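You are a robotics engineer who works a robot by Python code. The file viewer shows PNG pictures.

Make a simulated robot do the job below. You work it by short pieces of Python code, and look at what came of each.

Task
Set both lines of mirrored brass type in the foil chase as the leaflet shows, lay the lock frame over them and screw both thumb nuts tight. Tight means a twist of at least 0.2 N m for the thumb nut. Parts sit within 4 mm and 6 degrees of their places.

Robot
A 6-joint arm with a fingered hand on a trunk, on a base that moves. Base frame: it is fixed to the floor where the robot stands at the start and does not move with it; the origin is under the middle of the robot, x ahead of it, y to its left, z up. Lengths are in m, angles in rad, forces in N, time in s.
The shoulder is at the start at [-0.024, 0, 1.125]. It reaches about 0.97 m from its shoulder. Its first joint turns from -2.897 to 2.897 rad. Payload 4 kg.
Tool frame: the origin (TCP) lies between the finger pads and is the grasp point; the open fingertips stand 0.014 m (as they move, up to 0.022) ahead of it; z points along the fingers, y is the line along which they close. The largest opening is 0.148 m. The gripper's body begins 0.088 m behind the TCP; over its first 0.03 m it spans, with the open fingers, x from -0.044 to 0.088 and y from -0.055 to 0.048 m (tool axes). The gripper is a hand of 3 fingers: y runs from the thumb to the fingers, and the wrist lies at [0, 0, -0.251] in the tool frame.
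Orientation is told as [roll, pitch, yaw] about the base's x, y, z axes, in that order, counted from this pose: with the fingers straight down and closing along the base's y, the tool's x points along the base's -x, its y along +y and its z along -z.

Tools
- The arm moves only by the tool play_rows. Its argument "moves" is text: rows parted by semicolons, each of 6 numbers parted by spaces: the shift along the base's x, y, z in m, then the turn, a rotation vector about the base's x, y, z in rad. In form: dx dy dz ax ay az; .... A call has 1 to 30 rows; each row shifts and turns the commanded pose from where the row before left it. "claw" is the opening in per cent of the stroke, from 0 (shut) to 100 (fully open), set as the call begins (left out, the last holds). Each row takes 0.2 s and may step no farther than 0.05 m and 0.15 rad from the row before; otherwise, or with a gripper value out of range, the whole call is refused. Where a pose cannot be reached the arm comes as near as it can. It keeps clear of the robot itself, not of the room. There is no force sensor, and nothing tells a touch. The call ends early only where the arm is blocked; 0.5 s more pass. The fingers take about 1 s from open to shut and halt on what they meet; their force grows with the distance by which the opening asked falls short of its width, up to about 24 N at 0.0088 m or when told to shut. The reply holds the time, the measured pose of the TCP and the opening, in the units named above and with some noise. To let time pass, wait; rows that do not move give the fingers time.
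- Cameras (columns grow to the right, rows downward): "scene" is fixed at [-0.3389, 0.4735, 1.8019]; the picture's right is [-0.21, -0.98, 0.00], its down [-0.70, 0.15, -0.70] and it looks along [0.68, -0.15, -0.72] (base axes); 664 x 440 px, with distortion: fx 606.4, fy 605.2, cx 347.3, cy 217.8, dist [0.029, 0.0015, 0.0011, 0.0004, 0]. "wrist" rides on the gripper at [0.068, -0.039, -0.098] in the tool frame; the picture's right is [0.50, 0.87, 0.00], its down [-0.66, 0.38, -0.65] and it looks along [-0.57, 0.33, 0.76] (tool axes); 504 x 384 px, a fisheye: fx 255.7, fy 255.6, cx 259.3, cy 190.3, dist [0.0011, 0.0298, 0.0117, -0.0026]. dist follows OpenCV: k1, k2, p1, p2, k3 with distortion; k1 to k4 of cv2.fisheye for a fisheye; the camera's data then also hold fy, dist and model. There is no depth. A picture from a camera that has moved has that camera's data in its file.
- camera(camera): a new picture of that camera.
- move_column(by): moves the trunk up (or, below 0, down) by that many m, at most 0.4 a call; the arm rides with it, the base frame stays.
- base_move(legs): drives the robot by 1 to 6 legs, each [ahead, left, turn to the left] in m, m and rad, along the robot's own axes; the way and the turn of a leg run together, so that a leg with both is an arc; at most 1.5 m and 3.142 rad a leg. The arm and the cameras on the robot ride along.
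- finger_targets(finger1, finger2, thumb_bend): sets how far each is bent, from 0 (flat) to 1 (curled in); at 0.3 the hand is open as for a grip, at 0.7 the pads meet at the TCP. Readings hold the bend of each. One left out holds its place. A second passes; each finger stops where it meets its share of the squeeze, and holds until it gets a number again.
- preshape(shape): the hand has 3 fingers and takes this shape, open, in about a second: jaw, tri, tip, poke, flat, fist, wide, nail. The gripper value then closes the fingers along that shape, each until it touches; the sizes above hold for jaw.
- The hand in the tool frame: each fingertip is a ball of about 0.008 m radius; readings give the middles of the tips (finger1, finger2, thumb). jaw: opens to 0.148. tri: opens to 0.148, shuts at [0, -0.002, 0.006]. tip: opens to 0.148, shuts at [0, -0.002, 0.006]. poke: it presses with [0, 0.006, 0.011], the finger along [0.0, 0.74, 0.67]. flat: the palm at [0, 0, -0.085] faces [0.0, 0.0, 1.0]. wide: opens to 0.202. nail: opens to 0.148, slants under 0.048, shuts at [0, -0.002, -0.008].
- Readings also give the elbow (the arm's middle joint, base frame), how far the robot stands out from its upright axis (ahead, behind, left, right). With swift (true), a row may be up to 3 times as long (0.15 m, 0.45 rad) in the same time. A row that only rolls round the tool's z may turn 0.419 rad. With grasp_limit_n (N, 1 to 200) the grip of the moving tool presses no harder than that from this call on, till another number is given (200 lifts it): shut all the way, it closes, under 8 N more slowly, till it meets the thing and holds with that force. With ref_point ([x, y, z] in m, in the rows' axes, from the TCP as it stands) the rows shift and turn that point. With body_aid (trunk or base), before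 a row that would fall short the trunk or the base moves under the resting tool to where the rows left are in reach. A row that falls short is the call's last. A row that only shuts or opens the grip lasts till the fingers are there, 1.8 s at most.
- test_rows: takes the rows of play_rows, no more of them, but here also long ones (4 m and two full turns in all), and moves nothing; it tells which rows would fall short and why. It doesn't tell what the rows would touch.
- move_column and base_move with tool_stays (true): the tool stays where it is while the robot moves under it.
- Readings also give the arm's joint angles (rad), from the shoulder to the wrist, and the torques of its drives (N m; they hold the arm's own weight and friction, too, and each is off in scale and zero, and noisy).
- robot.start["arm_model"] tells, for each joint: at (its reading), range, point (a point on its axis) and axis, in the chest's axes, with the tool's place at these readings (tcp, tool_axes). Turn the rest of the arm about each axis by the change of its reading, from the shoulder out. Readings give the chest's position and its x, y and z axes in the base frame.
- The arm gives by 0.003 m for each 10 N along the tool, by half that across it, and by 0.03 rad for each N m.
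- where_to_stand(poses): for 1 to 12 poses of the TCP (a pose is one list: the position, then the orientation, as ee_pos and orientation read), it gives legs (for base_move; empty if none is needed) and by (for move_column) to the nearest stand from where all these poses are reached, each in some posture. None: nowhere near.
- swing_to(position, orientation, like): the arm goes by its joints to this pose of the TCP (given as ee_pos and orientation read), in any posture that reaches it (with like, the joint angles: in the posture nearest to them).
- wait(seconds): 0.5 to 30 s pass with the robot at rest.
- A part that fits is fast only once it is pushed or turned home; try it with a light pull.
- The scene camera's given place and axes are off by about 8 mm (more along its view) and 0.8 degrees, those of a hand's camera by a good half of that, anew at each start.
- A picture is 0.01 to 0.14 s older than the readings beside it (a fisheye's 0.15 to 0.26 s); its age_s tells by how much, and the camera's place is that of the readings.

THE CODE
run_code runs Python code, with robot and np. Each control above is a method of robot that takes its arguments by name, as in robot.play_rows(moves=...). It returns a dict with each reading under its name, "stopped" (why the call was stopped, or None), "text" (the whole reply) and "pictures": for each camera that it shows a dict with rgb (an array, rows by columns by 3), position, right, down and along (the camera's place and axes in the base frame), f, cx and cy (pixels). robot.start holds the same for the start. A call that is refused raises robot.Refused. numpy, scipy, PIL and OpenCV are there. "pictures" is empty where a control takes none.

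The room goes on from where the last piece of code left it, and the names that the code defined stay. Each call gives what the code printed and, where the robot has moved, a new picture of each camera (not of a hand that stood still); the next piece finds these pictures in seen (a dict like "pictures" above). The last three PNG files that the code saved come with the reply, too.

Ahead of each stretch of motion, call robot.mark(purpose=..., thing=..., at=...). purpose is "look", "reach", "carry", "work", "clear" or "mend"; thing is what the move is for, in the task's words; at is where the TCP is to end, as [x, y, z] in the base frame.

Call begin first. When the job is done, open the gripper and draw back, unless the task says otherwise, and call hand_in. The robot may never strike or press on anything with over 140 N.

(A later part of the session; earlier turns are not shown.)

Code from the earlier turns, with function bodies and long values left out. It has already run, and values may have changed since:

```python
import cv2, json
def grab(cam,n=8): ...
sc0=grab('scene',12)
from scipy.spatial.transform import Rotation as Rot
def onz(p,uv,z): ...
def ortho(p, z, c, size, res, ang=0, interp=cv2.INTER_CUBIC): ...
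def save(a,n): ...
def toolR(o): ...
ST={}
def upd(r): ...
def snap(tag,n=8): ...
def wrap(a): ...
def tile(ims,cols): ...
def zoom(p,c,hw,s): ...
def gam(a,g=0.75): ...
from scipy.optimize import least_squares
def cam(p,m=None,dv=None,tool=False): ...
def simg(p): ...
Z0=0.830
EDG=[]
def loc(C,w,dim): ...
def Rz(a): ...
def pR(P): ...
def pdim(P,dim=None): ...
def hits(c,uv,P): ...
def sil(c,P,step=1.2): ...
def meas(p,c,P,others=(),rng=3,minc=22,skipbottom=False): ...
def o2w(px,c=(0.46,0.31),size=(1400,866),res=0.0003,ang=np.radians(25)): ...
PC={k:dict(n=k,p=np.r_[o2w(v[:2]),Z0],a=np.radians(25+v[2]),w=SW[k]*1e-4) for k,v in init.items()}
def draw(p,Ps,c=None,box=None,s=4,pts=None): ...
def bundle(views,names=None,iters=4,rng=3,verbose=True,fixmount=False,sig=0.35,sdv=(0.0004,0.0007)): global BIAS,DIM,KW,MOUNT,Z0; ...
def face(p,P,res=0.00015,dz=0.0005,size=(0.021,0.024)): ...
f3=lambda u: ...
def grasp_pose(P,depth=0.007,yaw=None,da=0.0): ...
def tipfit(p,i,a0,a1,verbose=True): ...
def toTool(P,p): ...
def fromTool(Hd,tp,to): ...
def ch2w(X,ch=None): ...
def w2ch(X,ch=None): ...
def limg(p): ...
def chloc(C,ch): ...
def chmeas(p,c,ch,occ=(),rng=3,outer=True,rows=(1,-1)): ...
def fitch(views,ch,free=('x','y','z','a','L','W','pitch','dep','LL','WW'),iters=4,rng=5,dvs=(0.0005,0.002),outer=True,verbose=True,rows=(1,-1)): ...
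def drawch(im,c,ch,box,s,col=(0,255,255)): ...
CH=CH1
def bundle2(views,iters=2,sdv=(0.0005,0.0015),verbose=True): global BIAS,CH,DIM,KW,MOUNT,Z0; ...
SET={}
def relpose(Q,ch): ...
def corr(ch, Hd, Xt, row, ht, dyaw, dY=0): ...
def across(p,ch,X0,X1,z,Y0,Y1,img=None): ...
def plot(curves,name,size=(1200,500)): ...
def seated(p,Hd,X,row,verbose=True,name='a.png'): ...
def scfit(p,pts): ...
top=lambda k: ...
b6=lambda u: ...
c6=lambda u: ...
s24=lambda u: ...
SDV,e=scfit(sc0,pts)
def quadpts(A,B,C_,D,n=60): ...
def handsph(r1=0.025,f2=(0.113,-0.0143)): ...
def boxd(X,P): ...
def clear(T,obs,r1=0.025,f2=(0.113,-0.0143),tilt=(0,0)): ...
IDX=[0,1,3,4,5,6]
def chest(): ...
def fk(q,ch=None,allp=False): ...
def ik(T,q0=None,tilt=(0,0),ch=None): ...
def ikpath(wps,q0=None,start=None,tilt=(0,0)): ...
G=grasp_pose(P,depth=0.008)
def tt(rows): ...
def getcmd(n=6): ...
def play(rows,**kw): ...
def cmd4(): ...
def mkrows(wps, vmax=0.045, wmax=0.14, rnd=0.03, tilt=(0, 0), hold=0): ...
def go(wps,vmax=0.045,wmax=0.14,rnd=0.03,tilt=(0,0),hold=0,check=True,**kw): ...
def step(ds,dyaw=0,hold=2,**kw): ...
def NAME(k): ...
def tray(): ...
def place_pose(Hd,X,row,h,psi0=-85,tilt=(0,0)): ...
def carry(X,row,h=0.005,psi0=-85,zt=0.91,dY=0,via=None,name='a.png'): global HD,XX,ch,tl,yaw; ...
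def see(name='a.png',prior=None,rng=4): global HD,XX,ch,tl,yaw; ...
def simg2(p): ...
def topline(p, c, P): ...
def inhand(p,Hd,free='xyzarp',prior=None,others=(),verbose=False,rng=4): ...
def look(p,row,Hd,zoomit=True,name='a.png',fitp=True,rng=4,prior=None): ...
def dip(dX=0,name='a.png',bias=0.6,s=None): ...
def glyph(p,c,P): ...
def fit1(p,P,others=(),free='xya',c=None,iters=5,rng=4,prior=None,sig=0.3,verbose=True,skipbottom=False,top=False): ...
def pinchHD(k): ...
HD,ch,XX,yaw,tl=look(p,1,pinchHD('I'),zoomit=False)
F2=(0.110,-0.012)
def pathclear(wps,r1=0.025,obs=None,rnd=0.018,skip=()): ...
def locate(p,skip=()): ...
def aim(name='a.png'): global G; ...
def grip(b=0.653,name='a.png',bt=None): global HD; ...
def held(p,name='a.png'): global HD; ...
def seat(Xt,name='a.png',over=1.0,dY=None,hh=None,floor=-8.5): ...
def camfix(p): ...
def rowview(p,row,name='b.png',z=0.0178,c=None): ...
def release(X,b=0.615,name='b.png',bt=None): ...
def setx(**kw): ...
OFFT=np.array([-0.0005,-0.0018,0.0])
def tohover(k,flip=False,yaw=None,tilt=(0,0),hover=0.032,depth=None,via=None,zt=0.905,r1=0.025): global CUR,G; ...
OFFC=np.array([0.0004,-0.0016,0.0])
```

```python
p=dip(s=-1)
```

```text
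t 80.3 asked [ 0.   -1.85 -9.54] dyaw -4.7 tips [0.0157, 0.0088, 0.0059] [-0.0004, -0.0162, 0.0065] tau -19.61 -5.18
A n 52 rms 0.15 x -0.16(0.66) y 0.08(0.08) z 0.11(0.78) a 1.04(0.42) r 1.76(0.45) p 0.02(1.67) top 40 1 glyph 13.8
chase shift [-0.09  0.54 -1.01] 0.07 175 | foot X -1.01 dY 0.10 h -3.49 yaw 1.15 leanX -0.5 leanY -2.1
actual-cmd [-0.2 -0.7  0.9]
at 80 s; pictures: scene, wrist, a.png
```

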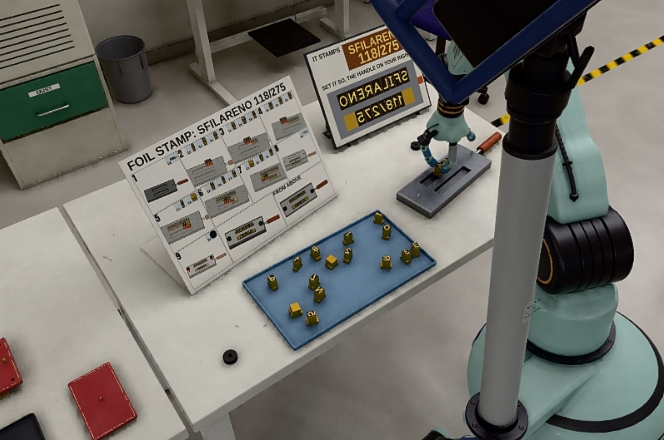

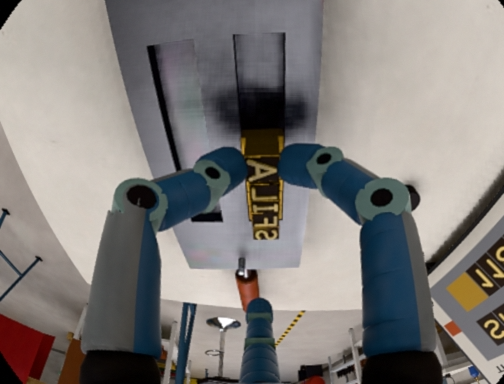

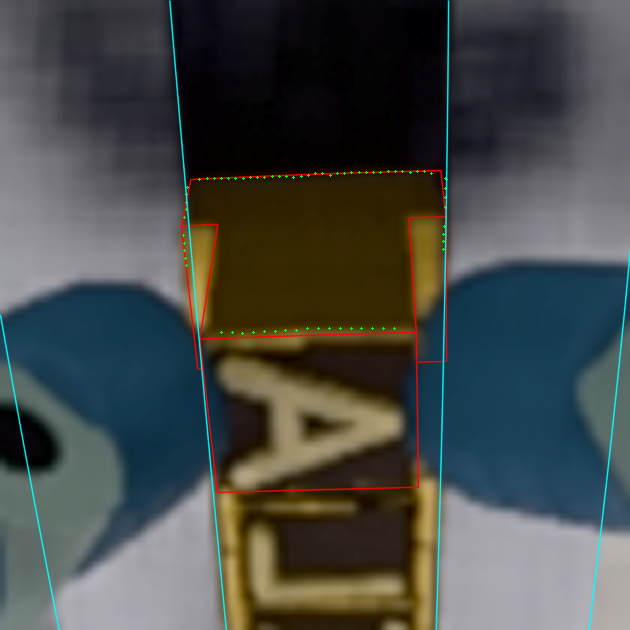

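```python
p=seat(0.0052)
G_=grasp_pose(PC['R'],depth=0.008); print(np.degrees(G_[3]))
b=np.array([np.cos(PC['R']['a']),np.sin(PC['R']['a'])])
def ik2(T,tilt,q0):
    Rt=Rot.from_rotvec(np.r_[tilt,0]).as_matrix()@toolR([0,0,T[3]]); q0=np.array(q0,float)
    def f(v):
        q=q0.copy(); q[IDX]=v; p,R=fk(q); return np.r_[p-T[:3],0.2*Rot.from_matrix(R@Rt.T).as_rotvec()]
    q=q0.copy(); q[IDX]=least_squares(f,q0[IDX]).x; return q
q0=ikpath([G_])[-1]
for t in(-4,-3,0,3,4): print(t,[np.degrees(ik2(G_+(0,0,dz,0),b*np.radians(t),q0)[IDX]).round(0) for dz in(0,0.05)])
```

```text
t 81.5 asked [ 7.21  0.35 -5.01] tips [0.0157, 0.0088, 0.0059] [-0.0004, -0.0162, 0.0065] tau -20.0 -5.19
if unmoved in the hand: X 5.11 dY 0.44 h -9.42
-223.11430694239655
-4 [array([-12.,  23., 135.,   5.,  18., 165.]), array([-12.,  15., 135.,   3.,  26., 167.])]
-3 [array([-12.,  23., 135.,   3.,  17., 168.]), array([-12.,  14., 135.,   2.,  25., 169.])]
0 [array([-14.,  22., 137.,  -7.,  14., 179.]), array([-14.,  14., 137.,  -5.,  23., 177.])]
3 [array([-16.,  22., 138., -22.,  12., 195.]), array([-16.,  13., 138., -13.,  20., 186.])]
4 [array([-16.,  22., 139., -28.,  12., 202.]), array([-17.,  13., 138., -16.,  20., 190.])]
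at 82 s; pictures: scene, wrist, a.png
```

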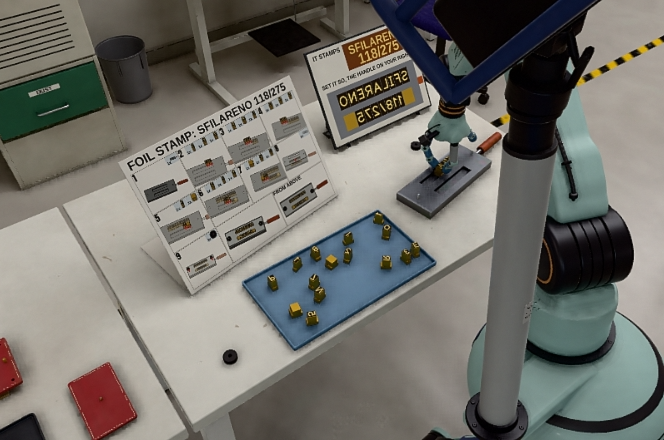

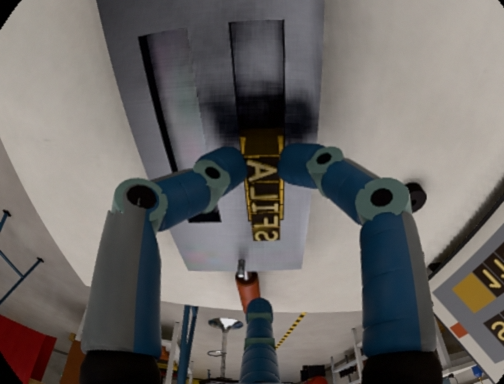

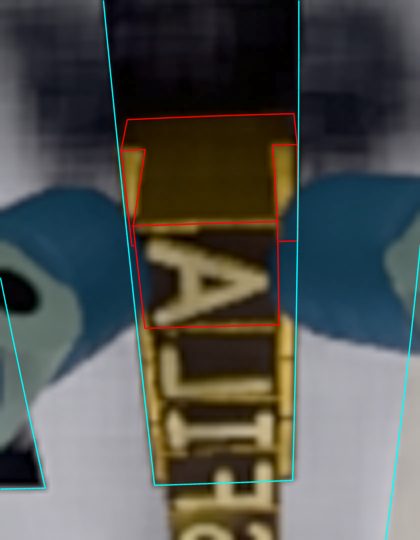

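```python
p=release(0.0048,b=0.622)
r=tohover('R',yaw=-223,tilt=tuple(b*np.radians(-3.5)),r1=0.0236)
p=aim()
```

```text
path (5.3, 'L', 0, 0) grasp [(3.7, '3', 0), (25.8, 'E', 0)]
t 87.1 pos [0.4519, 0.2218, 0.8862] ori [0.032, -0.051, 2.383] read-cmd [ 2.1 -1.5 -0.8] q [-12.  18. 134.   2.  23. 168.]
view 8 [-1.6  2.2  1.8 -0.5  0.2  1.1] actual-cmd [0.6 0.7 1. ]
R n 115 rms 0.16 x 0.01(0.06) y -0.14(0.05) a -0.32(0.49)  
shift [ -0.7  -2.8 -32.3] dyaw -0.1
at 87 s; pictures: scene, wrist, b.png, a.png
```

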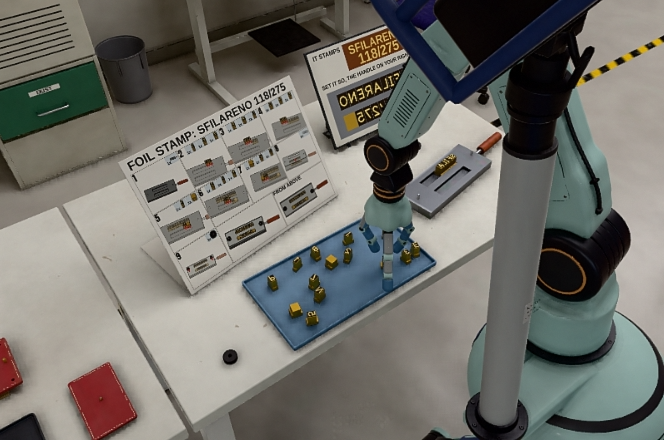

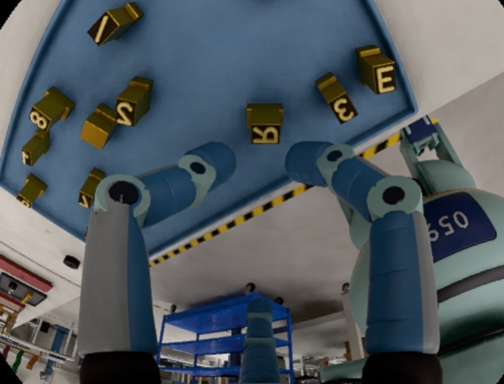

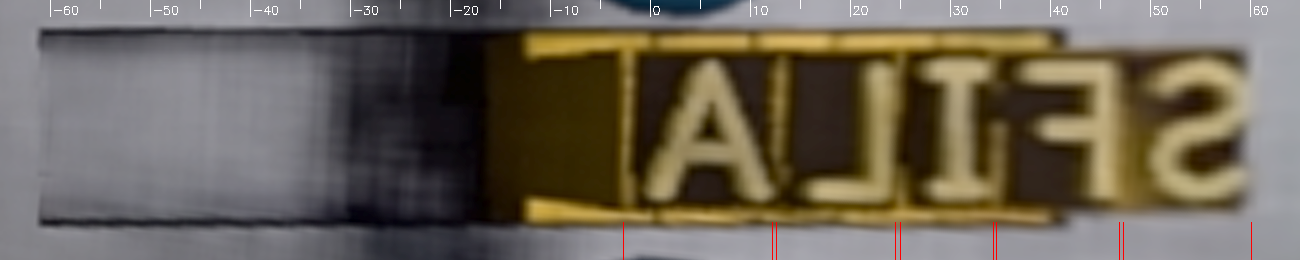

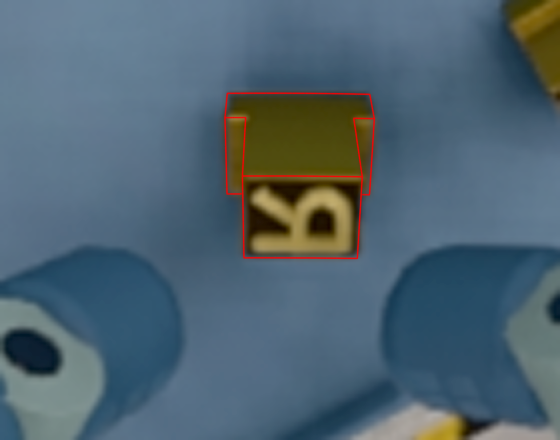

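```python
def place_pose(Hd,X,row,h,psi0=-85):
    psi=np.radians(psi0); tv=np.zeros(3)
    for i in range(4):
        Rh=Rot.from_rotvec(tv).as_matrix()@toolR([0,0,psi]); R=Rh@Hd['R']; a=np.arctan2(R[1,1],R[0,1]); psi+=wrap(2*(CH['a']-a))/2
        if CUR['tilt']!=(0,0):
            by=np.array([np.cos(CH['a']),np.sin(CH['a']),0]); tv=tv+by*(np.cross(R[:,2],[0,0,1])@by)
    assert abs(wrap(a-CH['a']))<0.1 or Hd['n'] in('I','O','N','/','Q1','Q2'),'upside down'
    Rh=Rot.from_rotvec(tv).as_matrix()@toolR([0,0,psi])
    return np.r_[ch2w((X,row*CH['pitch']/2,h))-Rh@Hd['p']-OFFC,psi],tuple(tv[:2])
def carry(X,row,h=0.005,psi0=-85,zt=0.91,dY=0,via=None,name='a.png'):
    T,tv=place_pose(HD,X,row,h,psi0); T[:3]+=Rz(CH['a']-np.pi/2)@(0,dY,0); CUR.update(row=row)
    robot.mark(purpose='carry',thing='brass type '+NAME(CUR['k']),at=(T[:3]-(0,0,h+0.009)).round(4).tolist())
    up=cmd4(); up[2]=zt; T2=T.copy(); T2[2]=max(zt,T[2]+0.001)
    go([up]+(via or [])+[T2,T],rnd=0.012,hold=2,tilt=tv)
    return see(name)
def okgrip(): assert abs(HD['p']@(.5,.866,0))<0.0015 and abs(HD['p']@(-.866,.5,0)+0.0102)<0.003
p=grip(name='b.png'); okgrip()
p=carry(-0.0145,1,dY=0.0)
```

```text
t 88.4 pos [0.4498, 0.2209, 0.8549] ori [0.036, -0.051, 2.388] read-cmd [0.7 0.4 0.2] q [-12.  23. 135.   3.  17. 167.]
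[0.65, 0.05, 0.66] 0.0151
view 8 [-0.6 -0.3 -0.3  1.3 -0.4 -0.7] actual-cmd [0.3 0.2 0.4]
R n 89 rms 0.20 x -1.08(0.06) y -0.39(0.06) a -1.36(0.47)  
in hand a,b,z [-11.5   0.1  24.9]
t 94.3 pos [0.7059, 0.0289, 0.8778] ori [0.03, -0.049, -1.452] read-cmd [-0.3  0.2  0.4] q [ 22.  34. 102.   0.  35.  -3.]
R n 56 rms 0.20 x -0.04(0.54) y -0.61(0.07) z -0.16(0.38) a 2.42(0.43) r 1.07(0.47) p -0.03(1.68) top 43 1 glyph 14.0
chase shift [-0.73 -0.4   0.73] -0.13 162 | foot X -15.82 dY 0.75 h 4.52 yaw 2.26 leanX 0.2 leanY -1.0
actual-cmd [ 0.5 -0.1 -0.3]
at 94 s; pictures: scene, wrist, b.png, a.png
```

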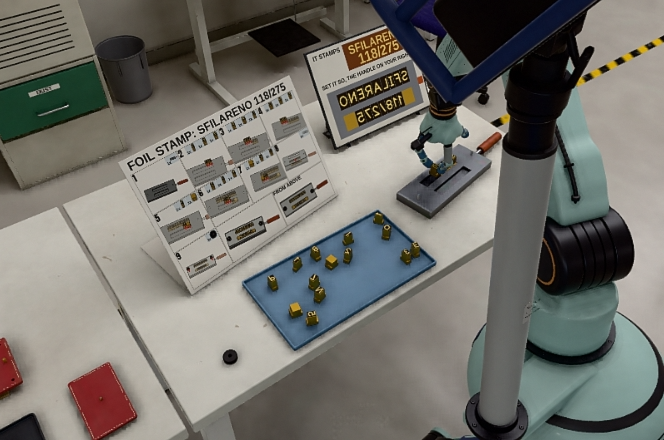

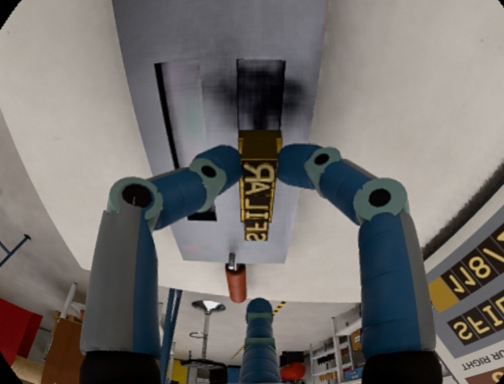

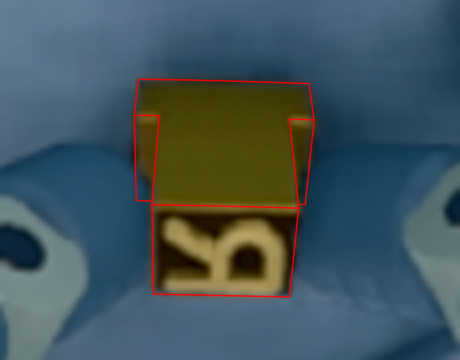

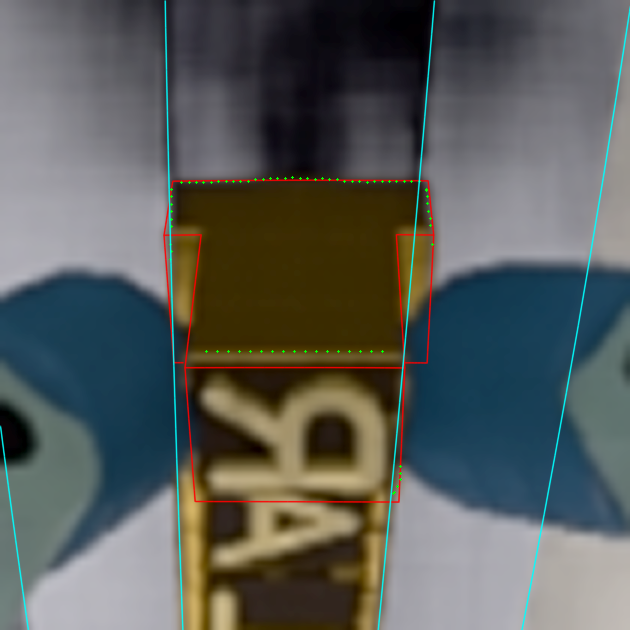

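```python
def isin(H0):
    d=(HD['p']-H0['p'])*1000; up=d@np.array([-.866*.87,.5*.87,-.5])   # across the line of sight
    ok=XX[2]<-0.0013 and abs(up)<0.9
    print('in' if ok else 'NOT SURE','moved in hand %.2f'%up); return ok
H0=dict(HD); p=dip(name='b.png')
if isin(H0): p=seat(-0.0094)
```

```text
t 96.0 asked [ 0.   -0.95 -8.22] dyaw -2.3 tips [0.0149, 0.0079, 0.006] [-0.0005, -0.0185, 0.0059] tau -19.72 -4.61
R n 57 rms 0.19 x -0.32(0.64) y 0.06(0.08) z 0.08(0.76) a 0.54(0.48) r 0.77(0.53) p -0.05(1.68) top 41 1 glyph 13.9
chase shift [-1.61 -0.85  0.17] -0.06 166 | foot X -14.97 dY 0.30 h -3.47 yaw 0.77 leanX -0.0 leanY -1.8
actual-cmd [ 1.2 -0.9 -0.2]
in moved in hand -0.22
t 97.1 asked [ 6.57  0.19 -5.03] tips [0.0149, 0.0079, 0.006] [-0.0005, -0.0185, 0.0059] tau -19.93 -4.65
if unmoved in the hand: X -9.50 dY 0.00 h -8.79
at 97 s; pictures: scene, wrist, b.png, a.png
```

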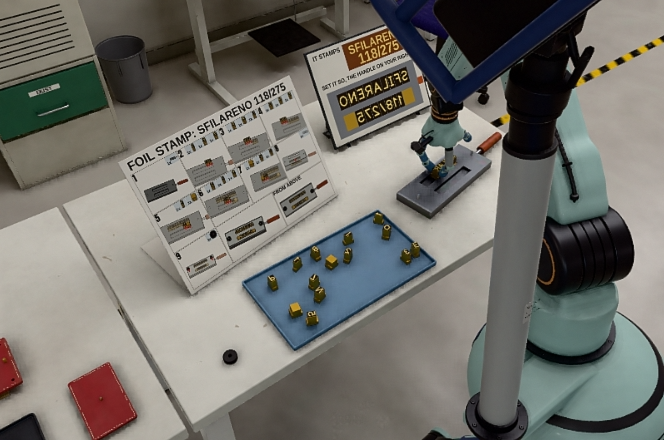

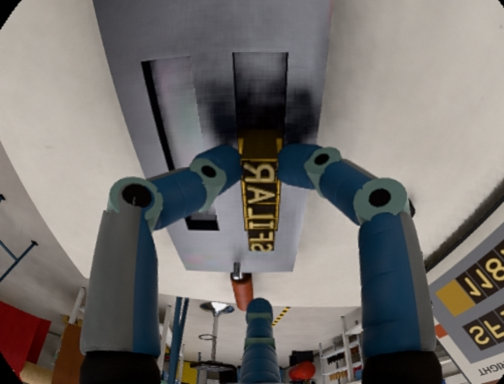

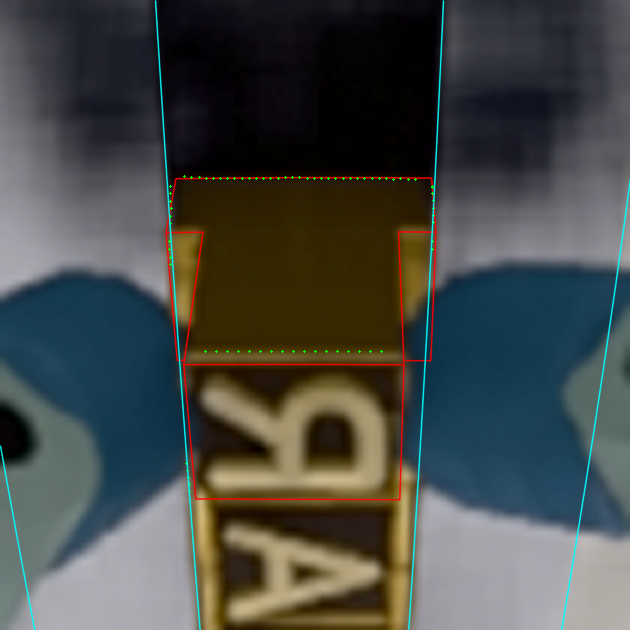

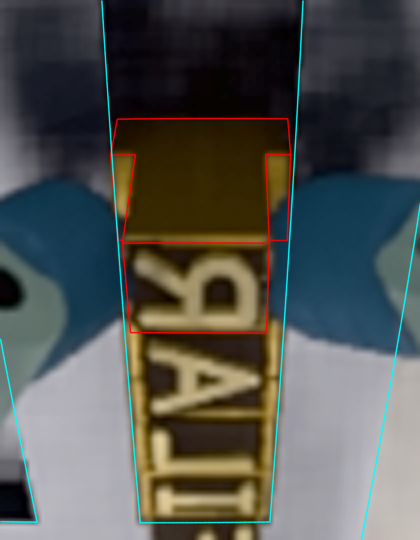

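```python
OFFT=np.array([0.0,-0.001,0.0]); OFFC=np.array([0.0005,-0.0009,0.0])
p=release(-0.0097)
r=tohover('E')
p=aim()
```

```text
path (7.3, 'A', 0, 0) grasp [(8.9, '3', 0), (18.7, '2', 1)]
t 102.8 pos [0.4828, 0.1611, 0.8887] ori [-0.001, 0.003, 1.108] read-cmd [0.9 0.2 1.7] q [  -2.   16.  137.   -1.   19. -125.]
view 5 [ 0.6  1.3 -0.2 -0.1  0.4 -0.1] actual-cmd [1.5 1.5 1.5]
E n 92 rms 0.21 x 0.09(0.06) y -0.06(0.08) a 2.68(0.61)  
shift [ -2.   -2.5 -33.6] dyaw 2.9
at 103 s; pictures: scene, wrist, b.png, a.png
```

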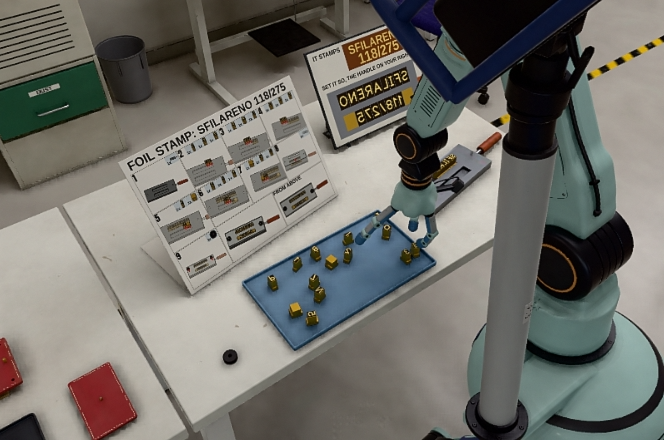

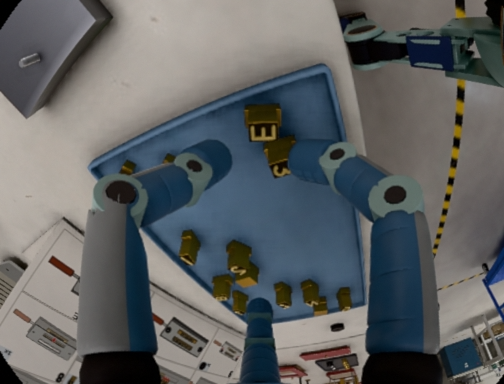

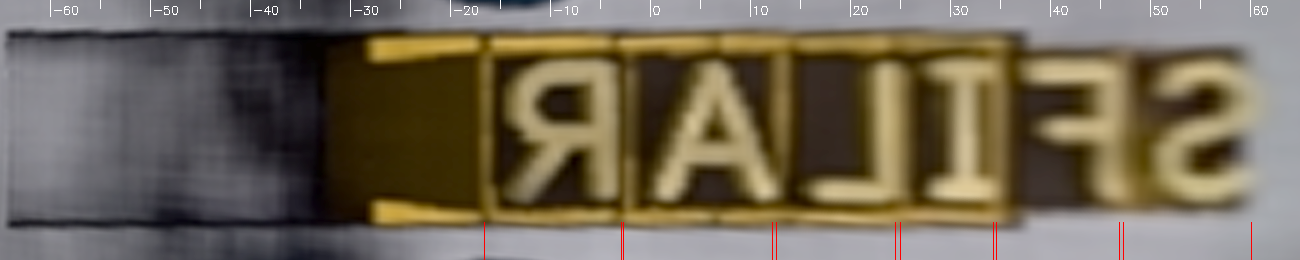

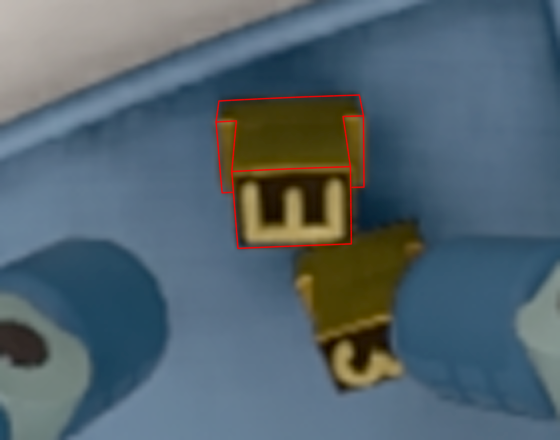

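```python
setx(R=-10.0)
p=grip(name='b.png'); okgrip()
p=carry(-0.0285,1,dY=0.0)
```

```text
t 104.1 pos [0.4815, 0.1594, 0.8528] ori [0.002, 0.004, 1.157] read-cmd [ 1.7  1.  -0.6] q [  -2.   22.  138.   -2.   13. -127.]
[0.65, 0.05, 0.65] 0.0152
view 5 [-1.2 -0.1  0.9 -0.8  0.4  0.4] actual-cmd [0.5 0.9 0.3]
E n 60 rms 0.20 x -1.10(0.09) y 1.05(0.06) a -0.00(0.52)  
in hand a,b,z [-9.5 -0.2 24.2]
t 110.3 pos [0.6997, 0.0423, 0.8766] ori [0.005, 0.002, -1.483] read-cmd [2.  2.6 0.5] q [ 22.  34. 102.   5.  36.  -6.]
E n 53 rms 0.19 x -0.75(0.40) y -0.26(0.08) z 0.00(0.38) a 1.49(0.48) r 1.28(0.55) p -0.26(0.98) top 41 -1 glyph 14.0
chase shift [ 0.02  1.02 -0.07] -0.04 154 | foot X -31.09 dY 2.61 h 5.53 yaw 1.10 leanX -0.5 leanY -1.4
actual-cmd [1.2 2.  0.5]
at 110 s; pictures: scene, wrist, b.png, a.png
```

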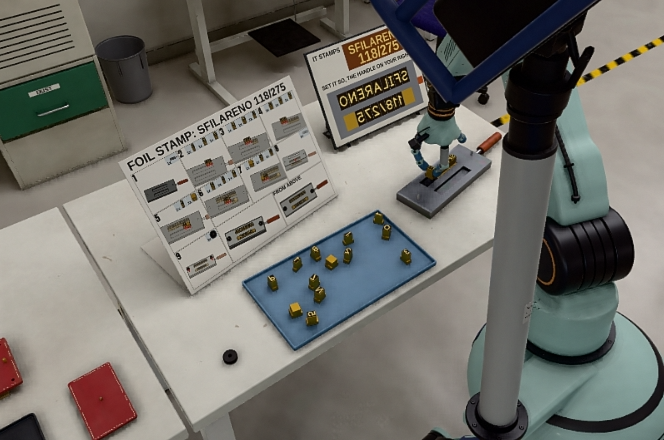

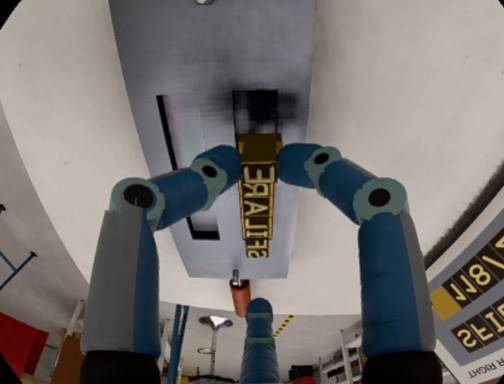

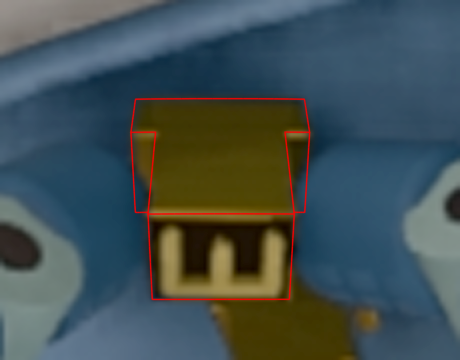

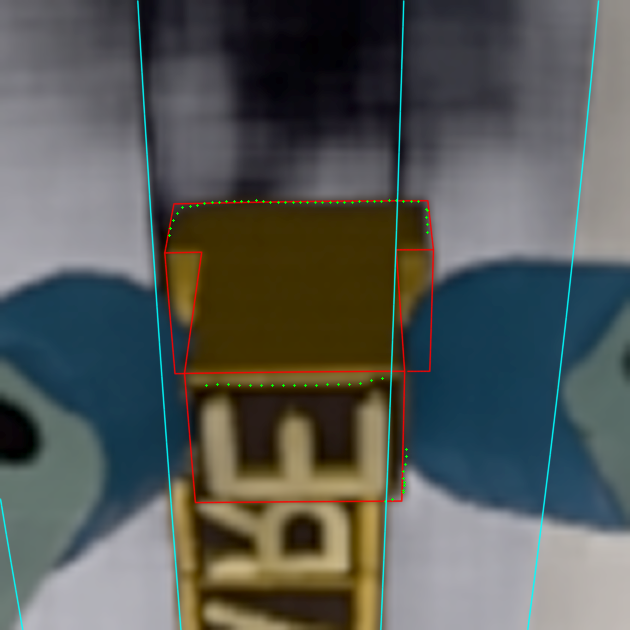

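```python
r=step([(1.0,-1.0,-1.5),(1.0,-1.0,-1.5)],dyaw=-np.radians(1.1),hold=1)
p=see()
```

```text
t 111.0 asked [ 2. -2. -3.] tips [0.0166, 0.0074, 0.0057] [0.0002, -0.0172, 0.0075] tau -19.1 -5.05
E n 48 rms 0.24 x -0.04(0.58) y -0.12(0.08) z 0.05(0.39) a 0.01(0.48) r -0.36(0.51) p 0.08(1.69) top 42 -1 glyph 14.1
chase shift [-1.29 -1.41 -1.1 ] -0.26 159 | foot X -27.80 dY 0.96 h 2.85 yaw 0.53 leanX -0.1 leanY -0.6
actual-cmd [2.7 1.2 0.8]
at 111 s; pictures: scene, wrist, a.png
```

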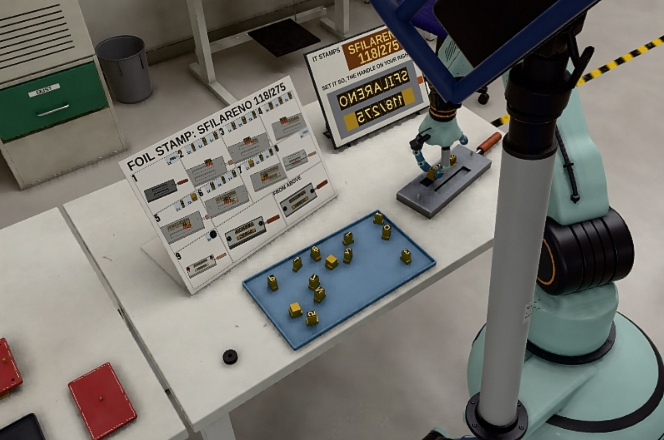

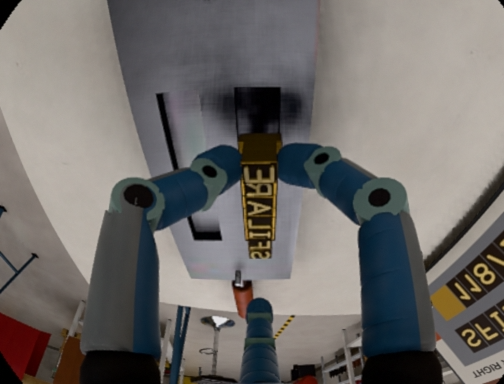

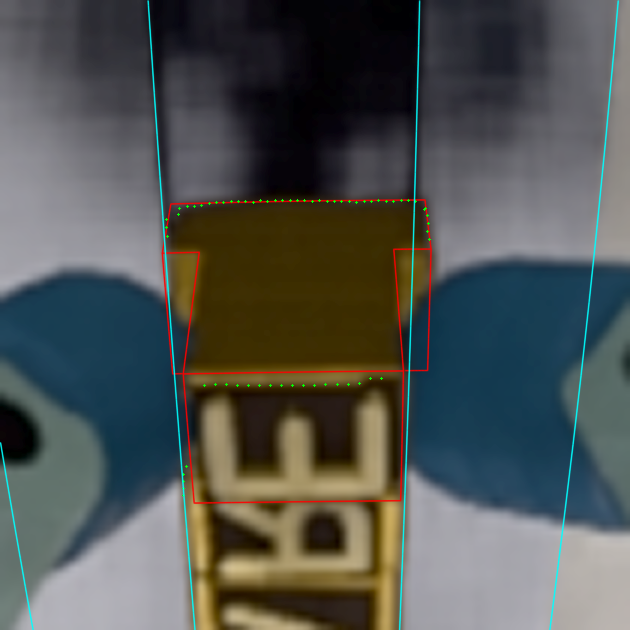

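```python
H0=dict(HD); p=dip(name='b.png',s=-1,bias=0.45)
if isin(H0): p=seat(-0.0228,over=2.2,floor=-8.2)
```

```text
t 112.3 asked [ 0.   -1.31 -6.55] dyaw 0.0 tips [0.0166, 0.0074, 0.0057] [0.0002, -0.0172, 0.0075] tau -19.39 -4.51
E n 50 rms 0.12 x -0.55(0.66) y 0.26(0.07) z 0.14(0.78) a 1.21(0.39) r 2.82(0.42) p 0.21(1.68) top 40 1 glyph 14.1
chase shift [-1.73 -0.14  0.04] -0.1 146 | foot X -28.61 dY 0.26 h -3.80 yaw 1.58 leanX 0.1 leanY -3.5
actual-cmd [1.9 0.9 0.5]
in moved in hand -0.46
t 113.5 asked [ 8.01  0.54 -4.4 ] tips [0.0161, 0.007, 0.0063] [-0.0003, -0.018, 0.0068] tau -19.15 -4.93
if unmoved in the hand: X -22.45 dY 0.38 h -8.62
at 114 s; pictures: scene, wrist, b.png, a.png
```

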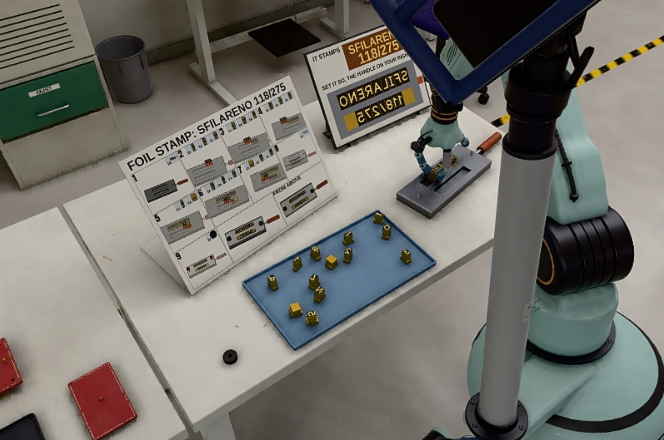

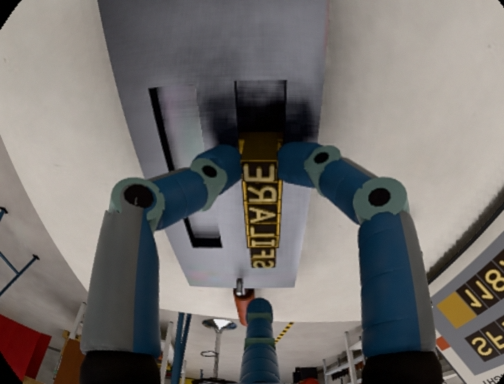

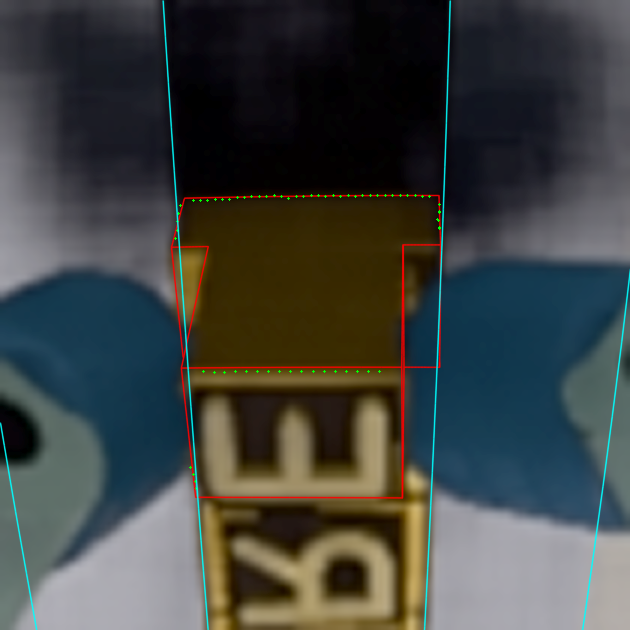

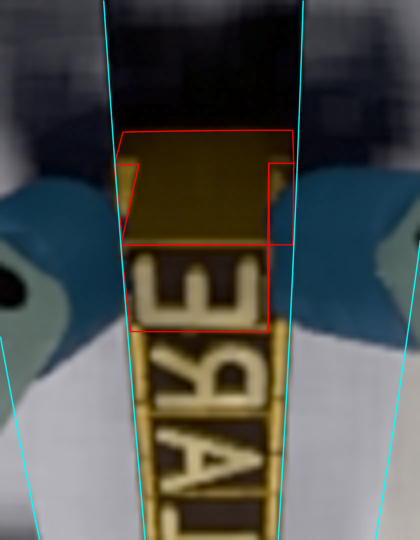

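```python
p=release(-0.023)
r=tohover('N',depth=0.0073)
p=aim()
```

```text
path (3.6, 'R', 0, 0) grasp [(12.8, '5', 0), (13.6, '7', 0)]
t 118.3 pos [0.414, 0.3779, 0.8875] ori [-0.004, 0.001, 0.242] read-cmd [-0.1 -0.9 -0.2] q [-34.  26. 119.  -9.  30. -38.]
view 9 [ 0.2  0.2  0.1 -0.  -0.8 -0.5] actual-cmd [ 0.1 -0.7 -0.1]
N n 108 rms 0.18 x -0.05(0.08) y 0.03(0.08) a 0.16(0.61)  
shift [ -0.2  -0.2 -32. ] dyaw 0.5
at 118 s; pictures: scene, wrist, b.png, a.png
```

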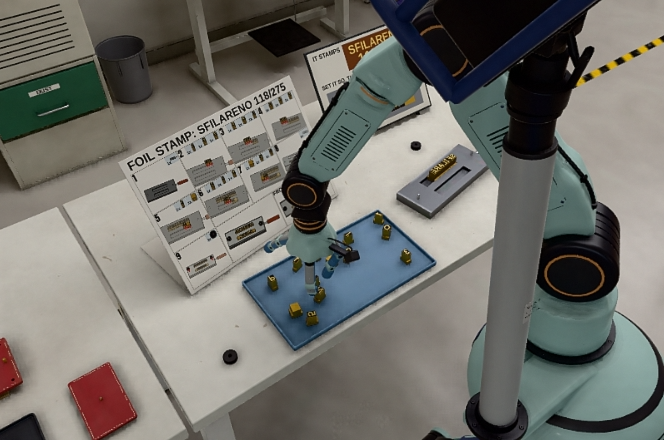

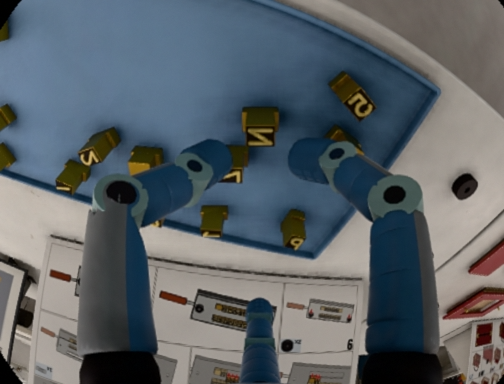

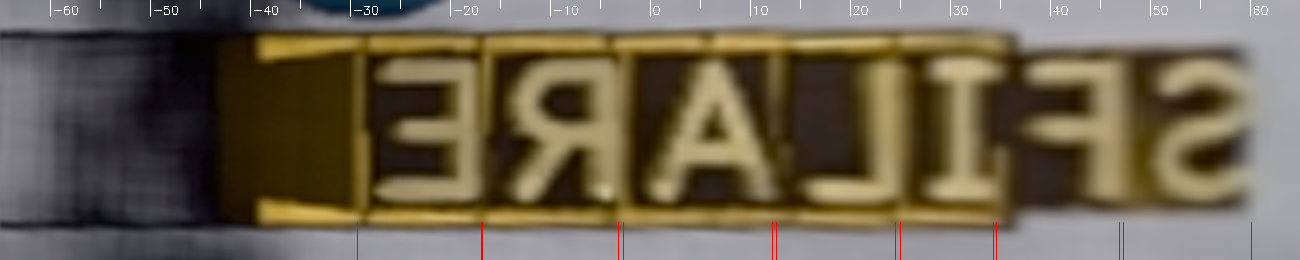

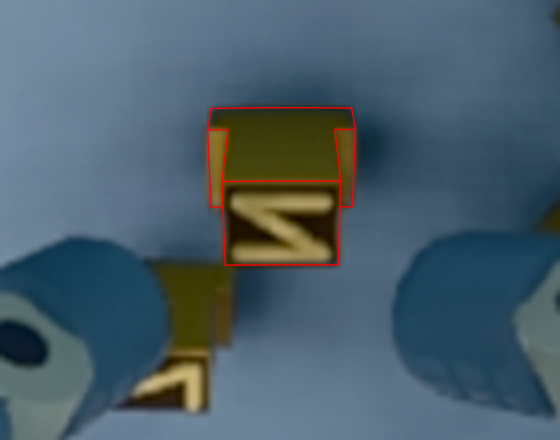

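```python
setx(E=-23.3,R=-9.8)
p=grip(name='b.png'); okgrip()
OFFC=np.array([0.001,0.0003,0.0002])
p=carry(-0.0425,1,dY=0.0)
```

```text
t 119.3 pos [0.4144, 0.3793, 0.8558] ori [-0.003, 0.006, 0.249] read-cmd [0.5 0.7 0.1] q [-34.  30. 118. -10.  26. -37.]
[0.65, 0.05, 0.66] 0.0153
view 7 [ 1.2  0.   0.4 -0.3 -1.9  0.5] actual-cmd [0.3 0.9 1.1]
N n 78 rms 0.26 x -0.23(0.08) y 1.40(0.08) a 0.16(0.61)  
in hand a,b,z [-11.6   0.1  27.4]
t 124.3 pos [0.6907, 0.0501, 0.8788] ori [0.003, 0.004, -1.484] read-cmd [ 0.7  2.1 -0.3] q [ 21.  33. 104.   5.  36.  -5.]
few points N
chase shift [-0.35 -0.15  0.01] 0.01 146 | foot X -43.80 dY 1.21 h 4.56 yaw -0.41 leanX -0.1 leanY -0.4
actual-cmd [ 1.   1.9 -0.3]
at 124 s; pictures: scene, wrist, b.png, a.png
```

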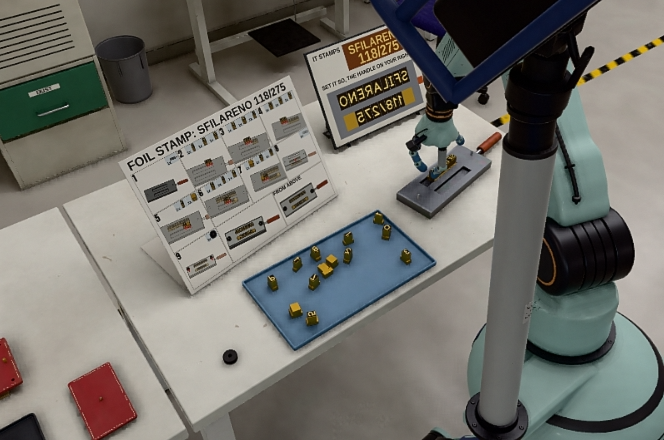

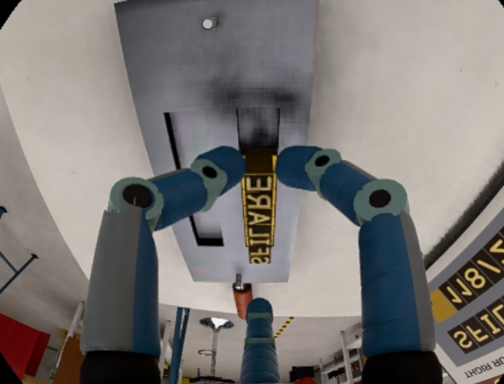

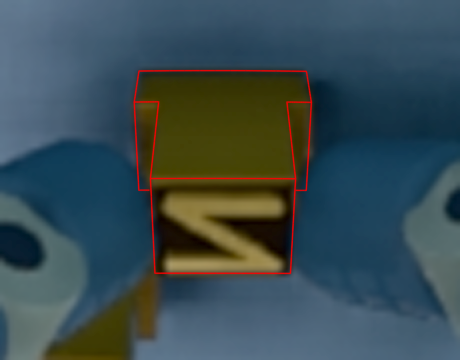

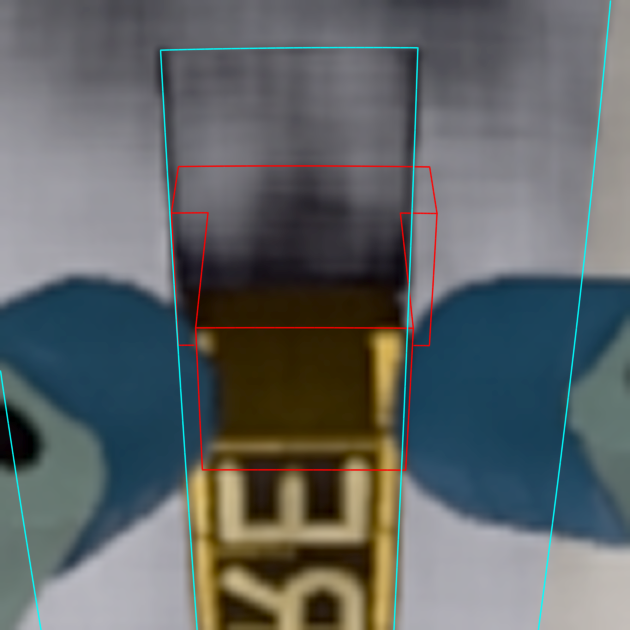

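```python
sc=grab('scene',4); sc['dv']=SDV
print(ST['fingertips'],ST['width'])
save(tile([gam(zoom(q,(325,278),45,8)) for q in (sc0,sc)],2),'a.png')
```

```text
[[0.0149, 0.0087, 0.0058], [-0.0955, 0.0547, -0.012], [0.0006, -0.0171, 0.0065]] 0.0145
at 124 s; pictures: a.png
```

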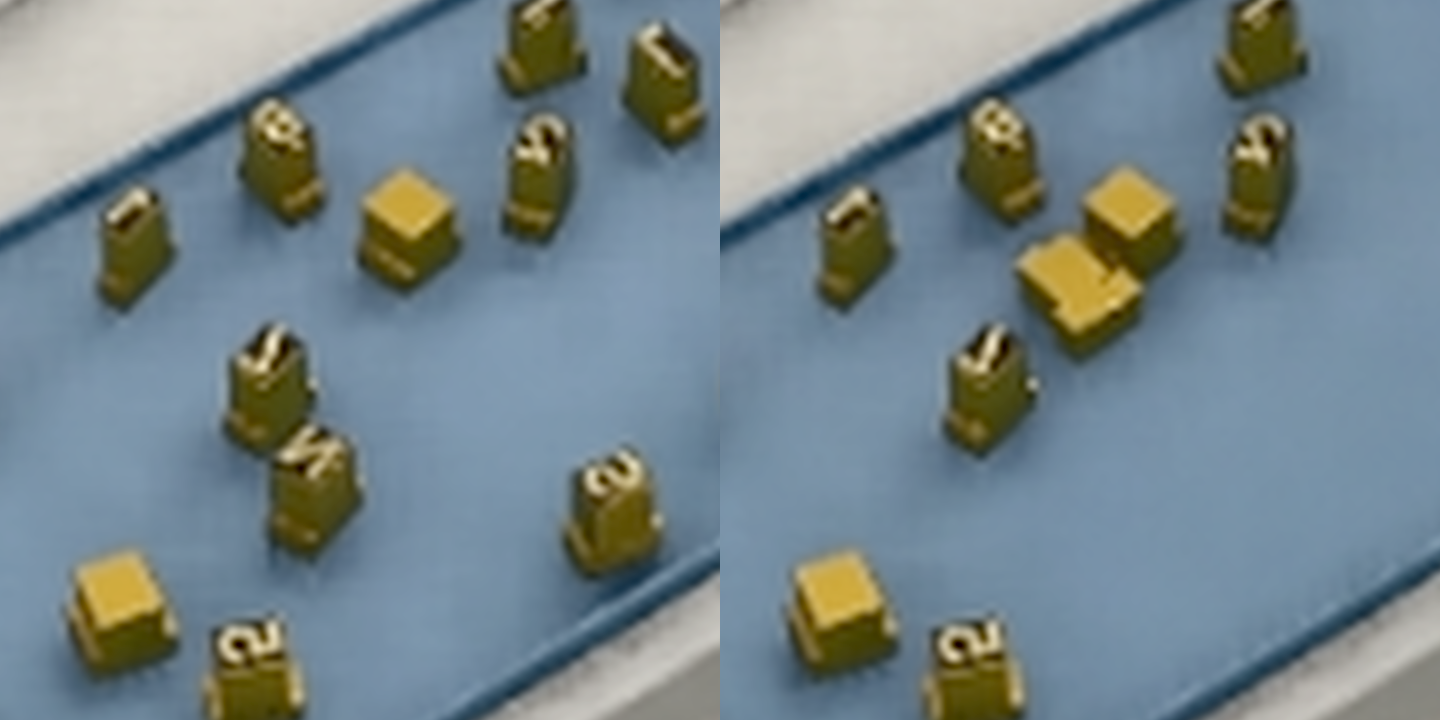

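```python
cs=cam(sc); z8=lambda u:np.array(u)/8+(280,233)-0.0-np.array([90,0])
zt=Z0+0.0136
for n,u in dict(footL=(1078,333),footR=(1143,288),topL=(1016,268),topR=(1066,233),flL=(1052,308)).items(): print(n,onz(cs,z8(u),zt).round(4))
A_,B_,C_,D_=[onz(cs,z8(u),zt) for u in((1078,333),(1143,288),(1016,268),(1066,233))]
f0=(A_+B_)/2; ez=(C_+D_)/2-f0; ez/=np.linalg.norm(ez); print(np.degrees(np.arctan2(ez[1],ez[0])),np.degrees(np.arctan2(*(B_-A_)[1::-1])))
def lying(f0,ang,n='N'):
    ez=np.array([np.cos(ang),np.sin(ang),0]); ex=np.array([0,0,1.]); ey=np.cross(ez,ex); R=np.c_[ex,ey,ez]
    a=np.arctan2(ey[1],ey[0]); return dict(n=n,w=PC[n]['w'],p=np.r_[f0[:2],Z0+PC[n]['w']/2],a=a,tilt=Rot.from_matrix(R@Rz(a-np.pi/2).T).as_rotvec())
NL=lying(f0,np.arctan2(ez[1],ez[0]))
for k in('Q1','7','8','1a','2'): print(k,(((PC[k]['p']-NL['p'])@pR(NL))[1:]*1000).round(1))
save(draw(sc,[NL]+tray(),c=cs,box=(290,235,360,305),s=10),'a.png')
def mapview(Ps,c,name,T=None,r1=0.025,res=0.0002,size=800,extra=None):
    im=np.full((size,size,3),235,np.uint8); tp=lambda X:np.round(np.c_[size/2-(X[:,1]-c[1])/res,size/2-(X[:,0]-c[0])/res]).astype(np.int32)
    for P in Ps:
        for a,b_ in EDG: cv2.polylines(im,[tp(loc(np.array([a,b_]),P['w'],pdim(P))@pR(P).T+P['p'])],False,(120,90,0),1)
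        cv2.putText(im,P['n'],tuple(tp(P['p'][None])[0]),0,0.6,(0,0,0))
    if T is not None:
        S_=handsph(r1,F2); X=S_[:,:3]@toolR([0,0,T[3]]).T+T[:3]
        for x,s in zip(X,S_):
            if x[2]-s[3]<0.858: cv2.circle(im,tuple(tp(x[None])[0]),int(s[3]/res),(0,0,255),1)
    save(im,name)
mapview([NL]+tray(),NL['p'],'b.png')
```

```text
footL [0.4517 0.35   0.8431]
footR [0.4631 0.3308 0.8431]
topL [0.4765 0.3619 0.8431]
topR [0.4857 0.347  0.8431]
flL [0.4613 0.3551 0.8431]
30.680054928610364 -59.245239756186336
Q1 [24.2 20.5]
7 [-39.1   3. ]
8 [13.6 60.2]
1a [-33.5  63.4]
2 [60.9  9. ]
at 124 s; pictures: a.png, b.png
```

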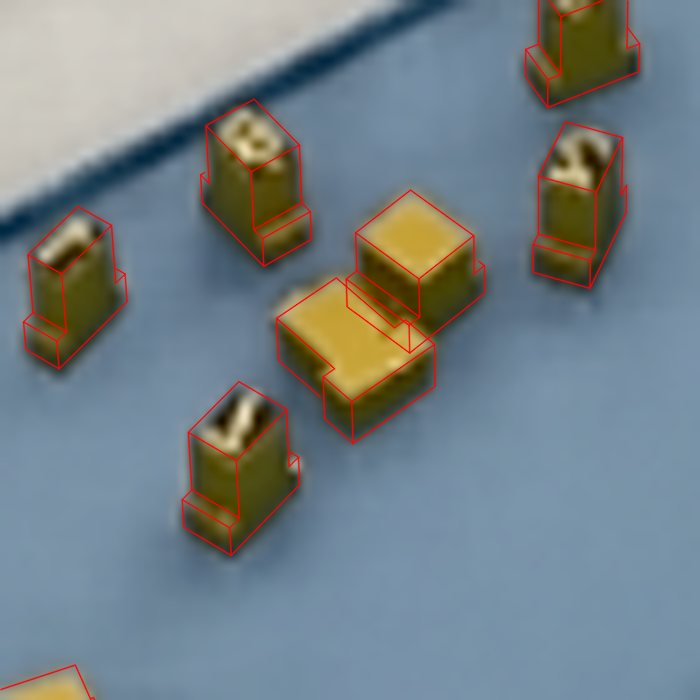

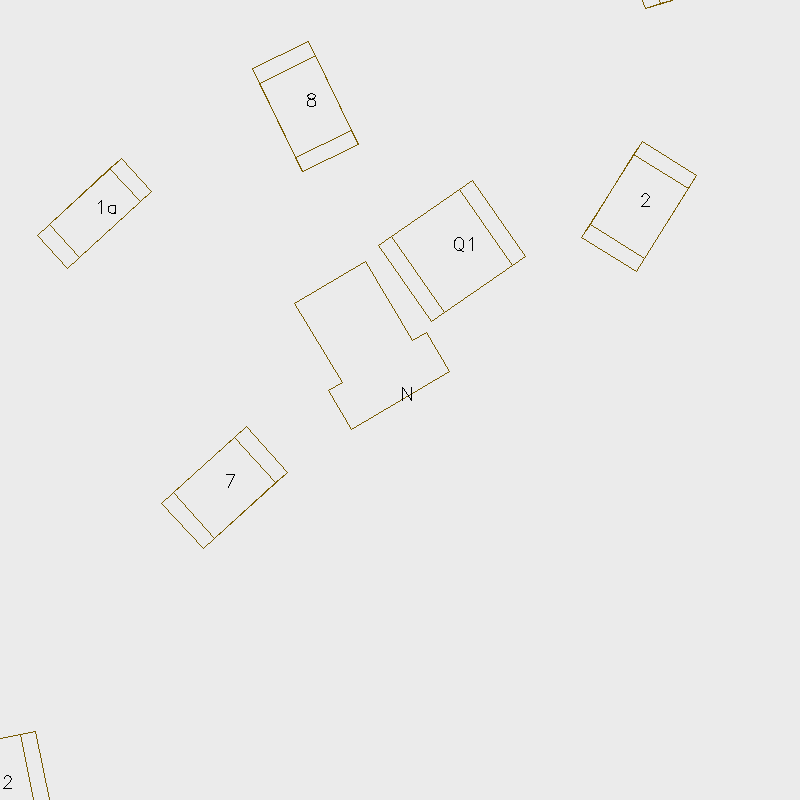

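```python
ez=pR(NL)[:,2]; ctr=NL['p']+ez*0.0137
psi=np.arctan2(ez[1],ez[0])-np.radians(120)
AV=np.array([-.866,.5,0]); BV=np.array([.5,.866,0])
for sh in(0,-0.0015,-0.003):
    Ga=np.r_[(ctr+ez*sh-toolR([0,0,psi])@(AV*-0.013))[:2],Z0+0.0132,psi]
    print(sh,Ga,clear(Ga,tray(),0.0289,F2),clear(Ga,[NL],0.0289,F2))
Ga=np.r_[(ctr-ez*0.001-toolR([0,0,psi])@(AV*-0.013))[:2],Z0+0.0132,psi]
mapview([NL]+tray(),NL['p']+(0.01,-0.03,0),'b.png',T=Ga,r1=0.0289,res=0.0003)
```

```text
0 [ 0.47581622  0.33620524  0.8427102  -1.55892713] [(2.3, '8', 0), (7.8, 'Q1', 0)] [(2.1, 'N', 0), (108.9, 'leaf', 0)]
-0.0015 [ 0.47452618  0.33543988  0.8427102  -1.55892713] [(3.4, '8', 0), (6.9, 'Q1', 0)] [(0.6, 'N', 0), (110.2, 'leaf', 0)]
-0.003 [ 0.47323613  0.33467451  0.8427102  -1.55892713] [(4.6, '8', 0), (6.1, 'Q1', 0)] [(-0.9, 'N', 0), (111.6, 'leaf', 0)]
at 124 s; pictures: b.png
```

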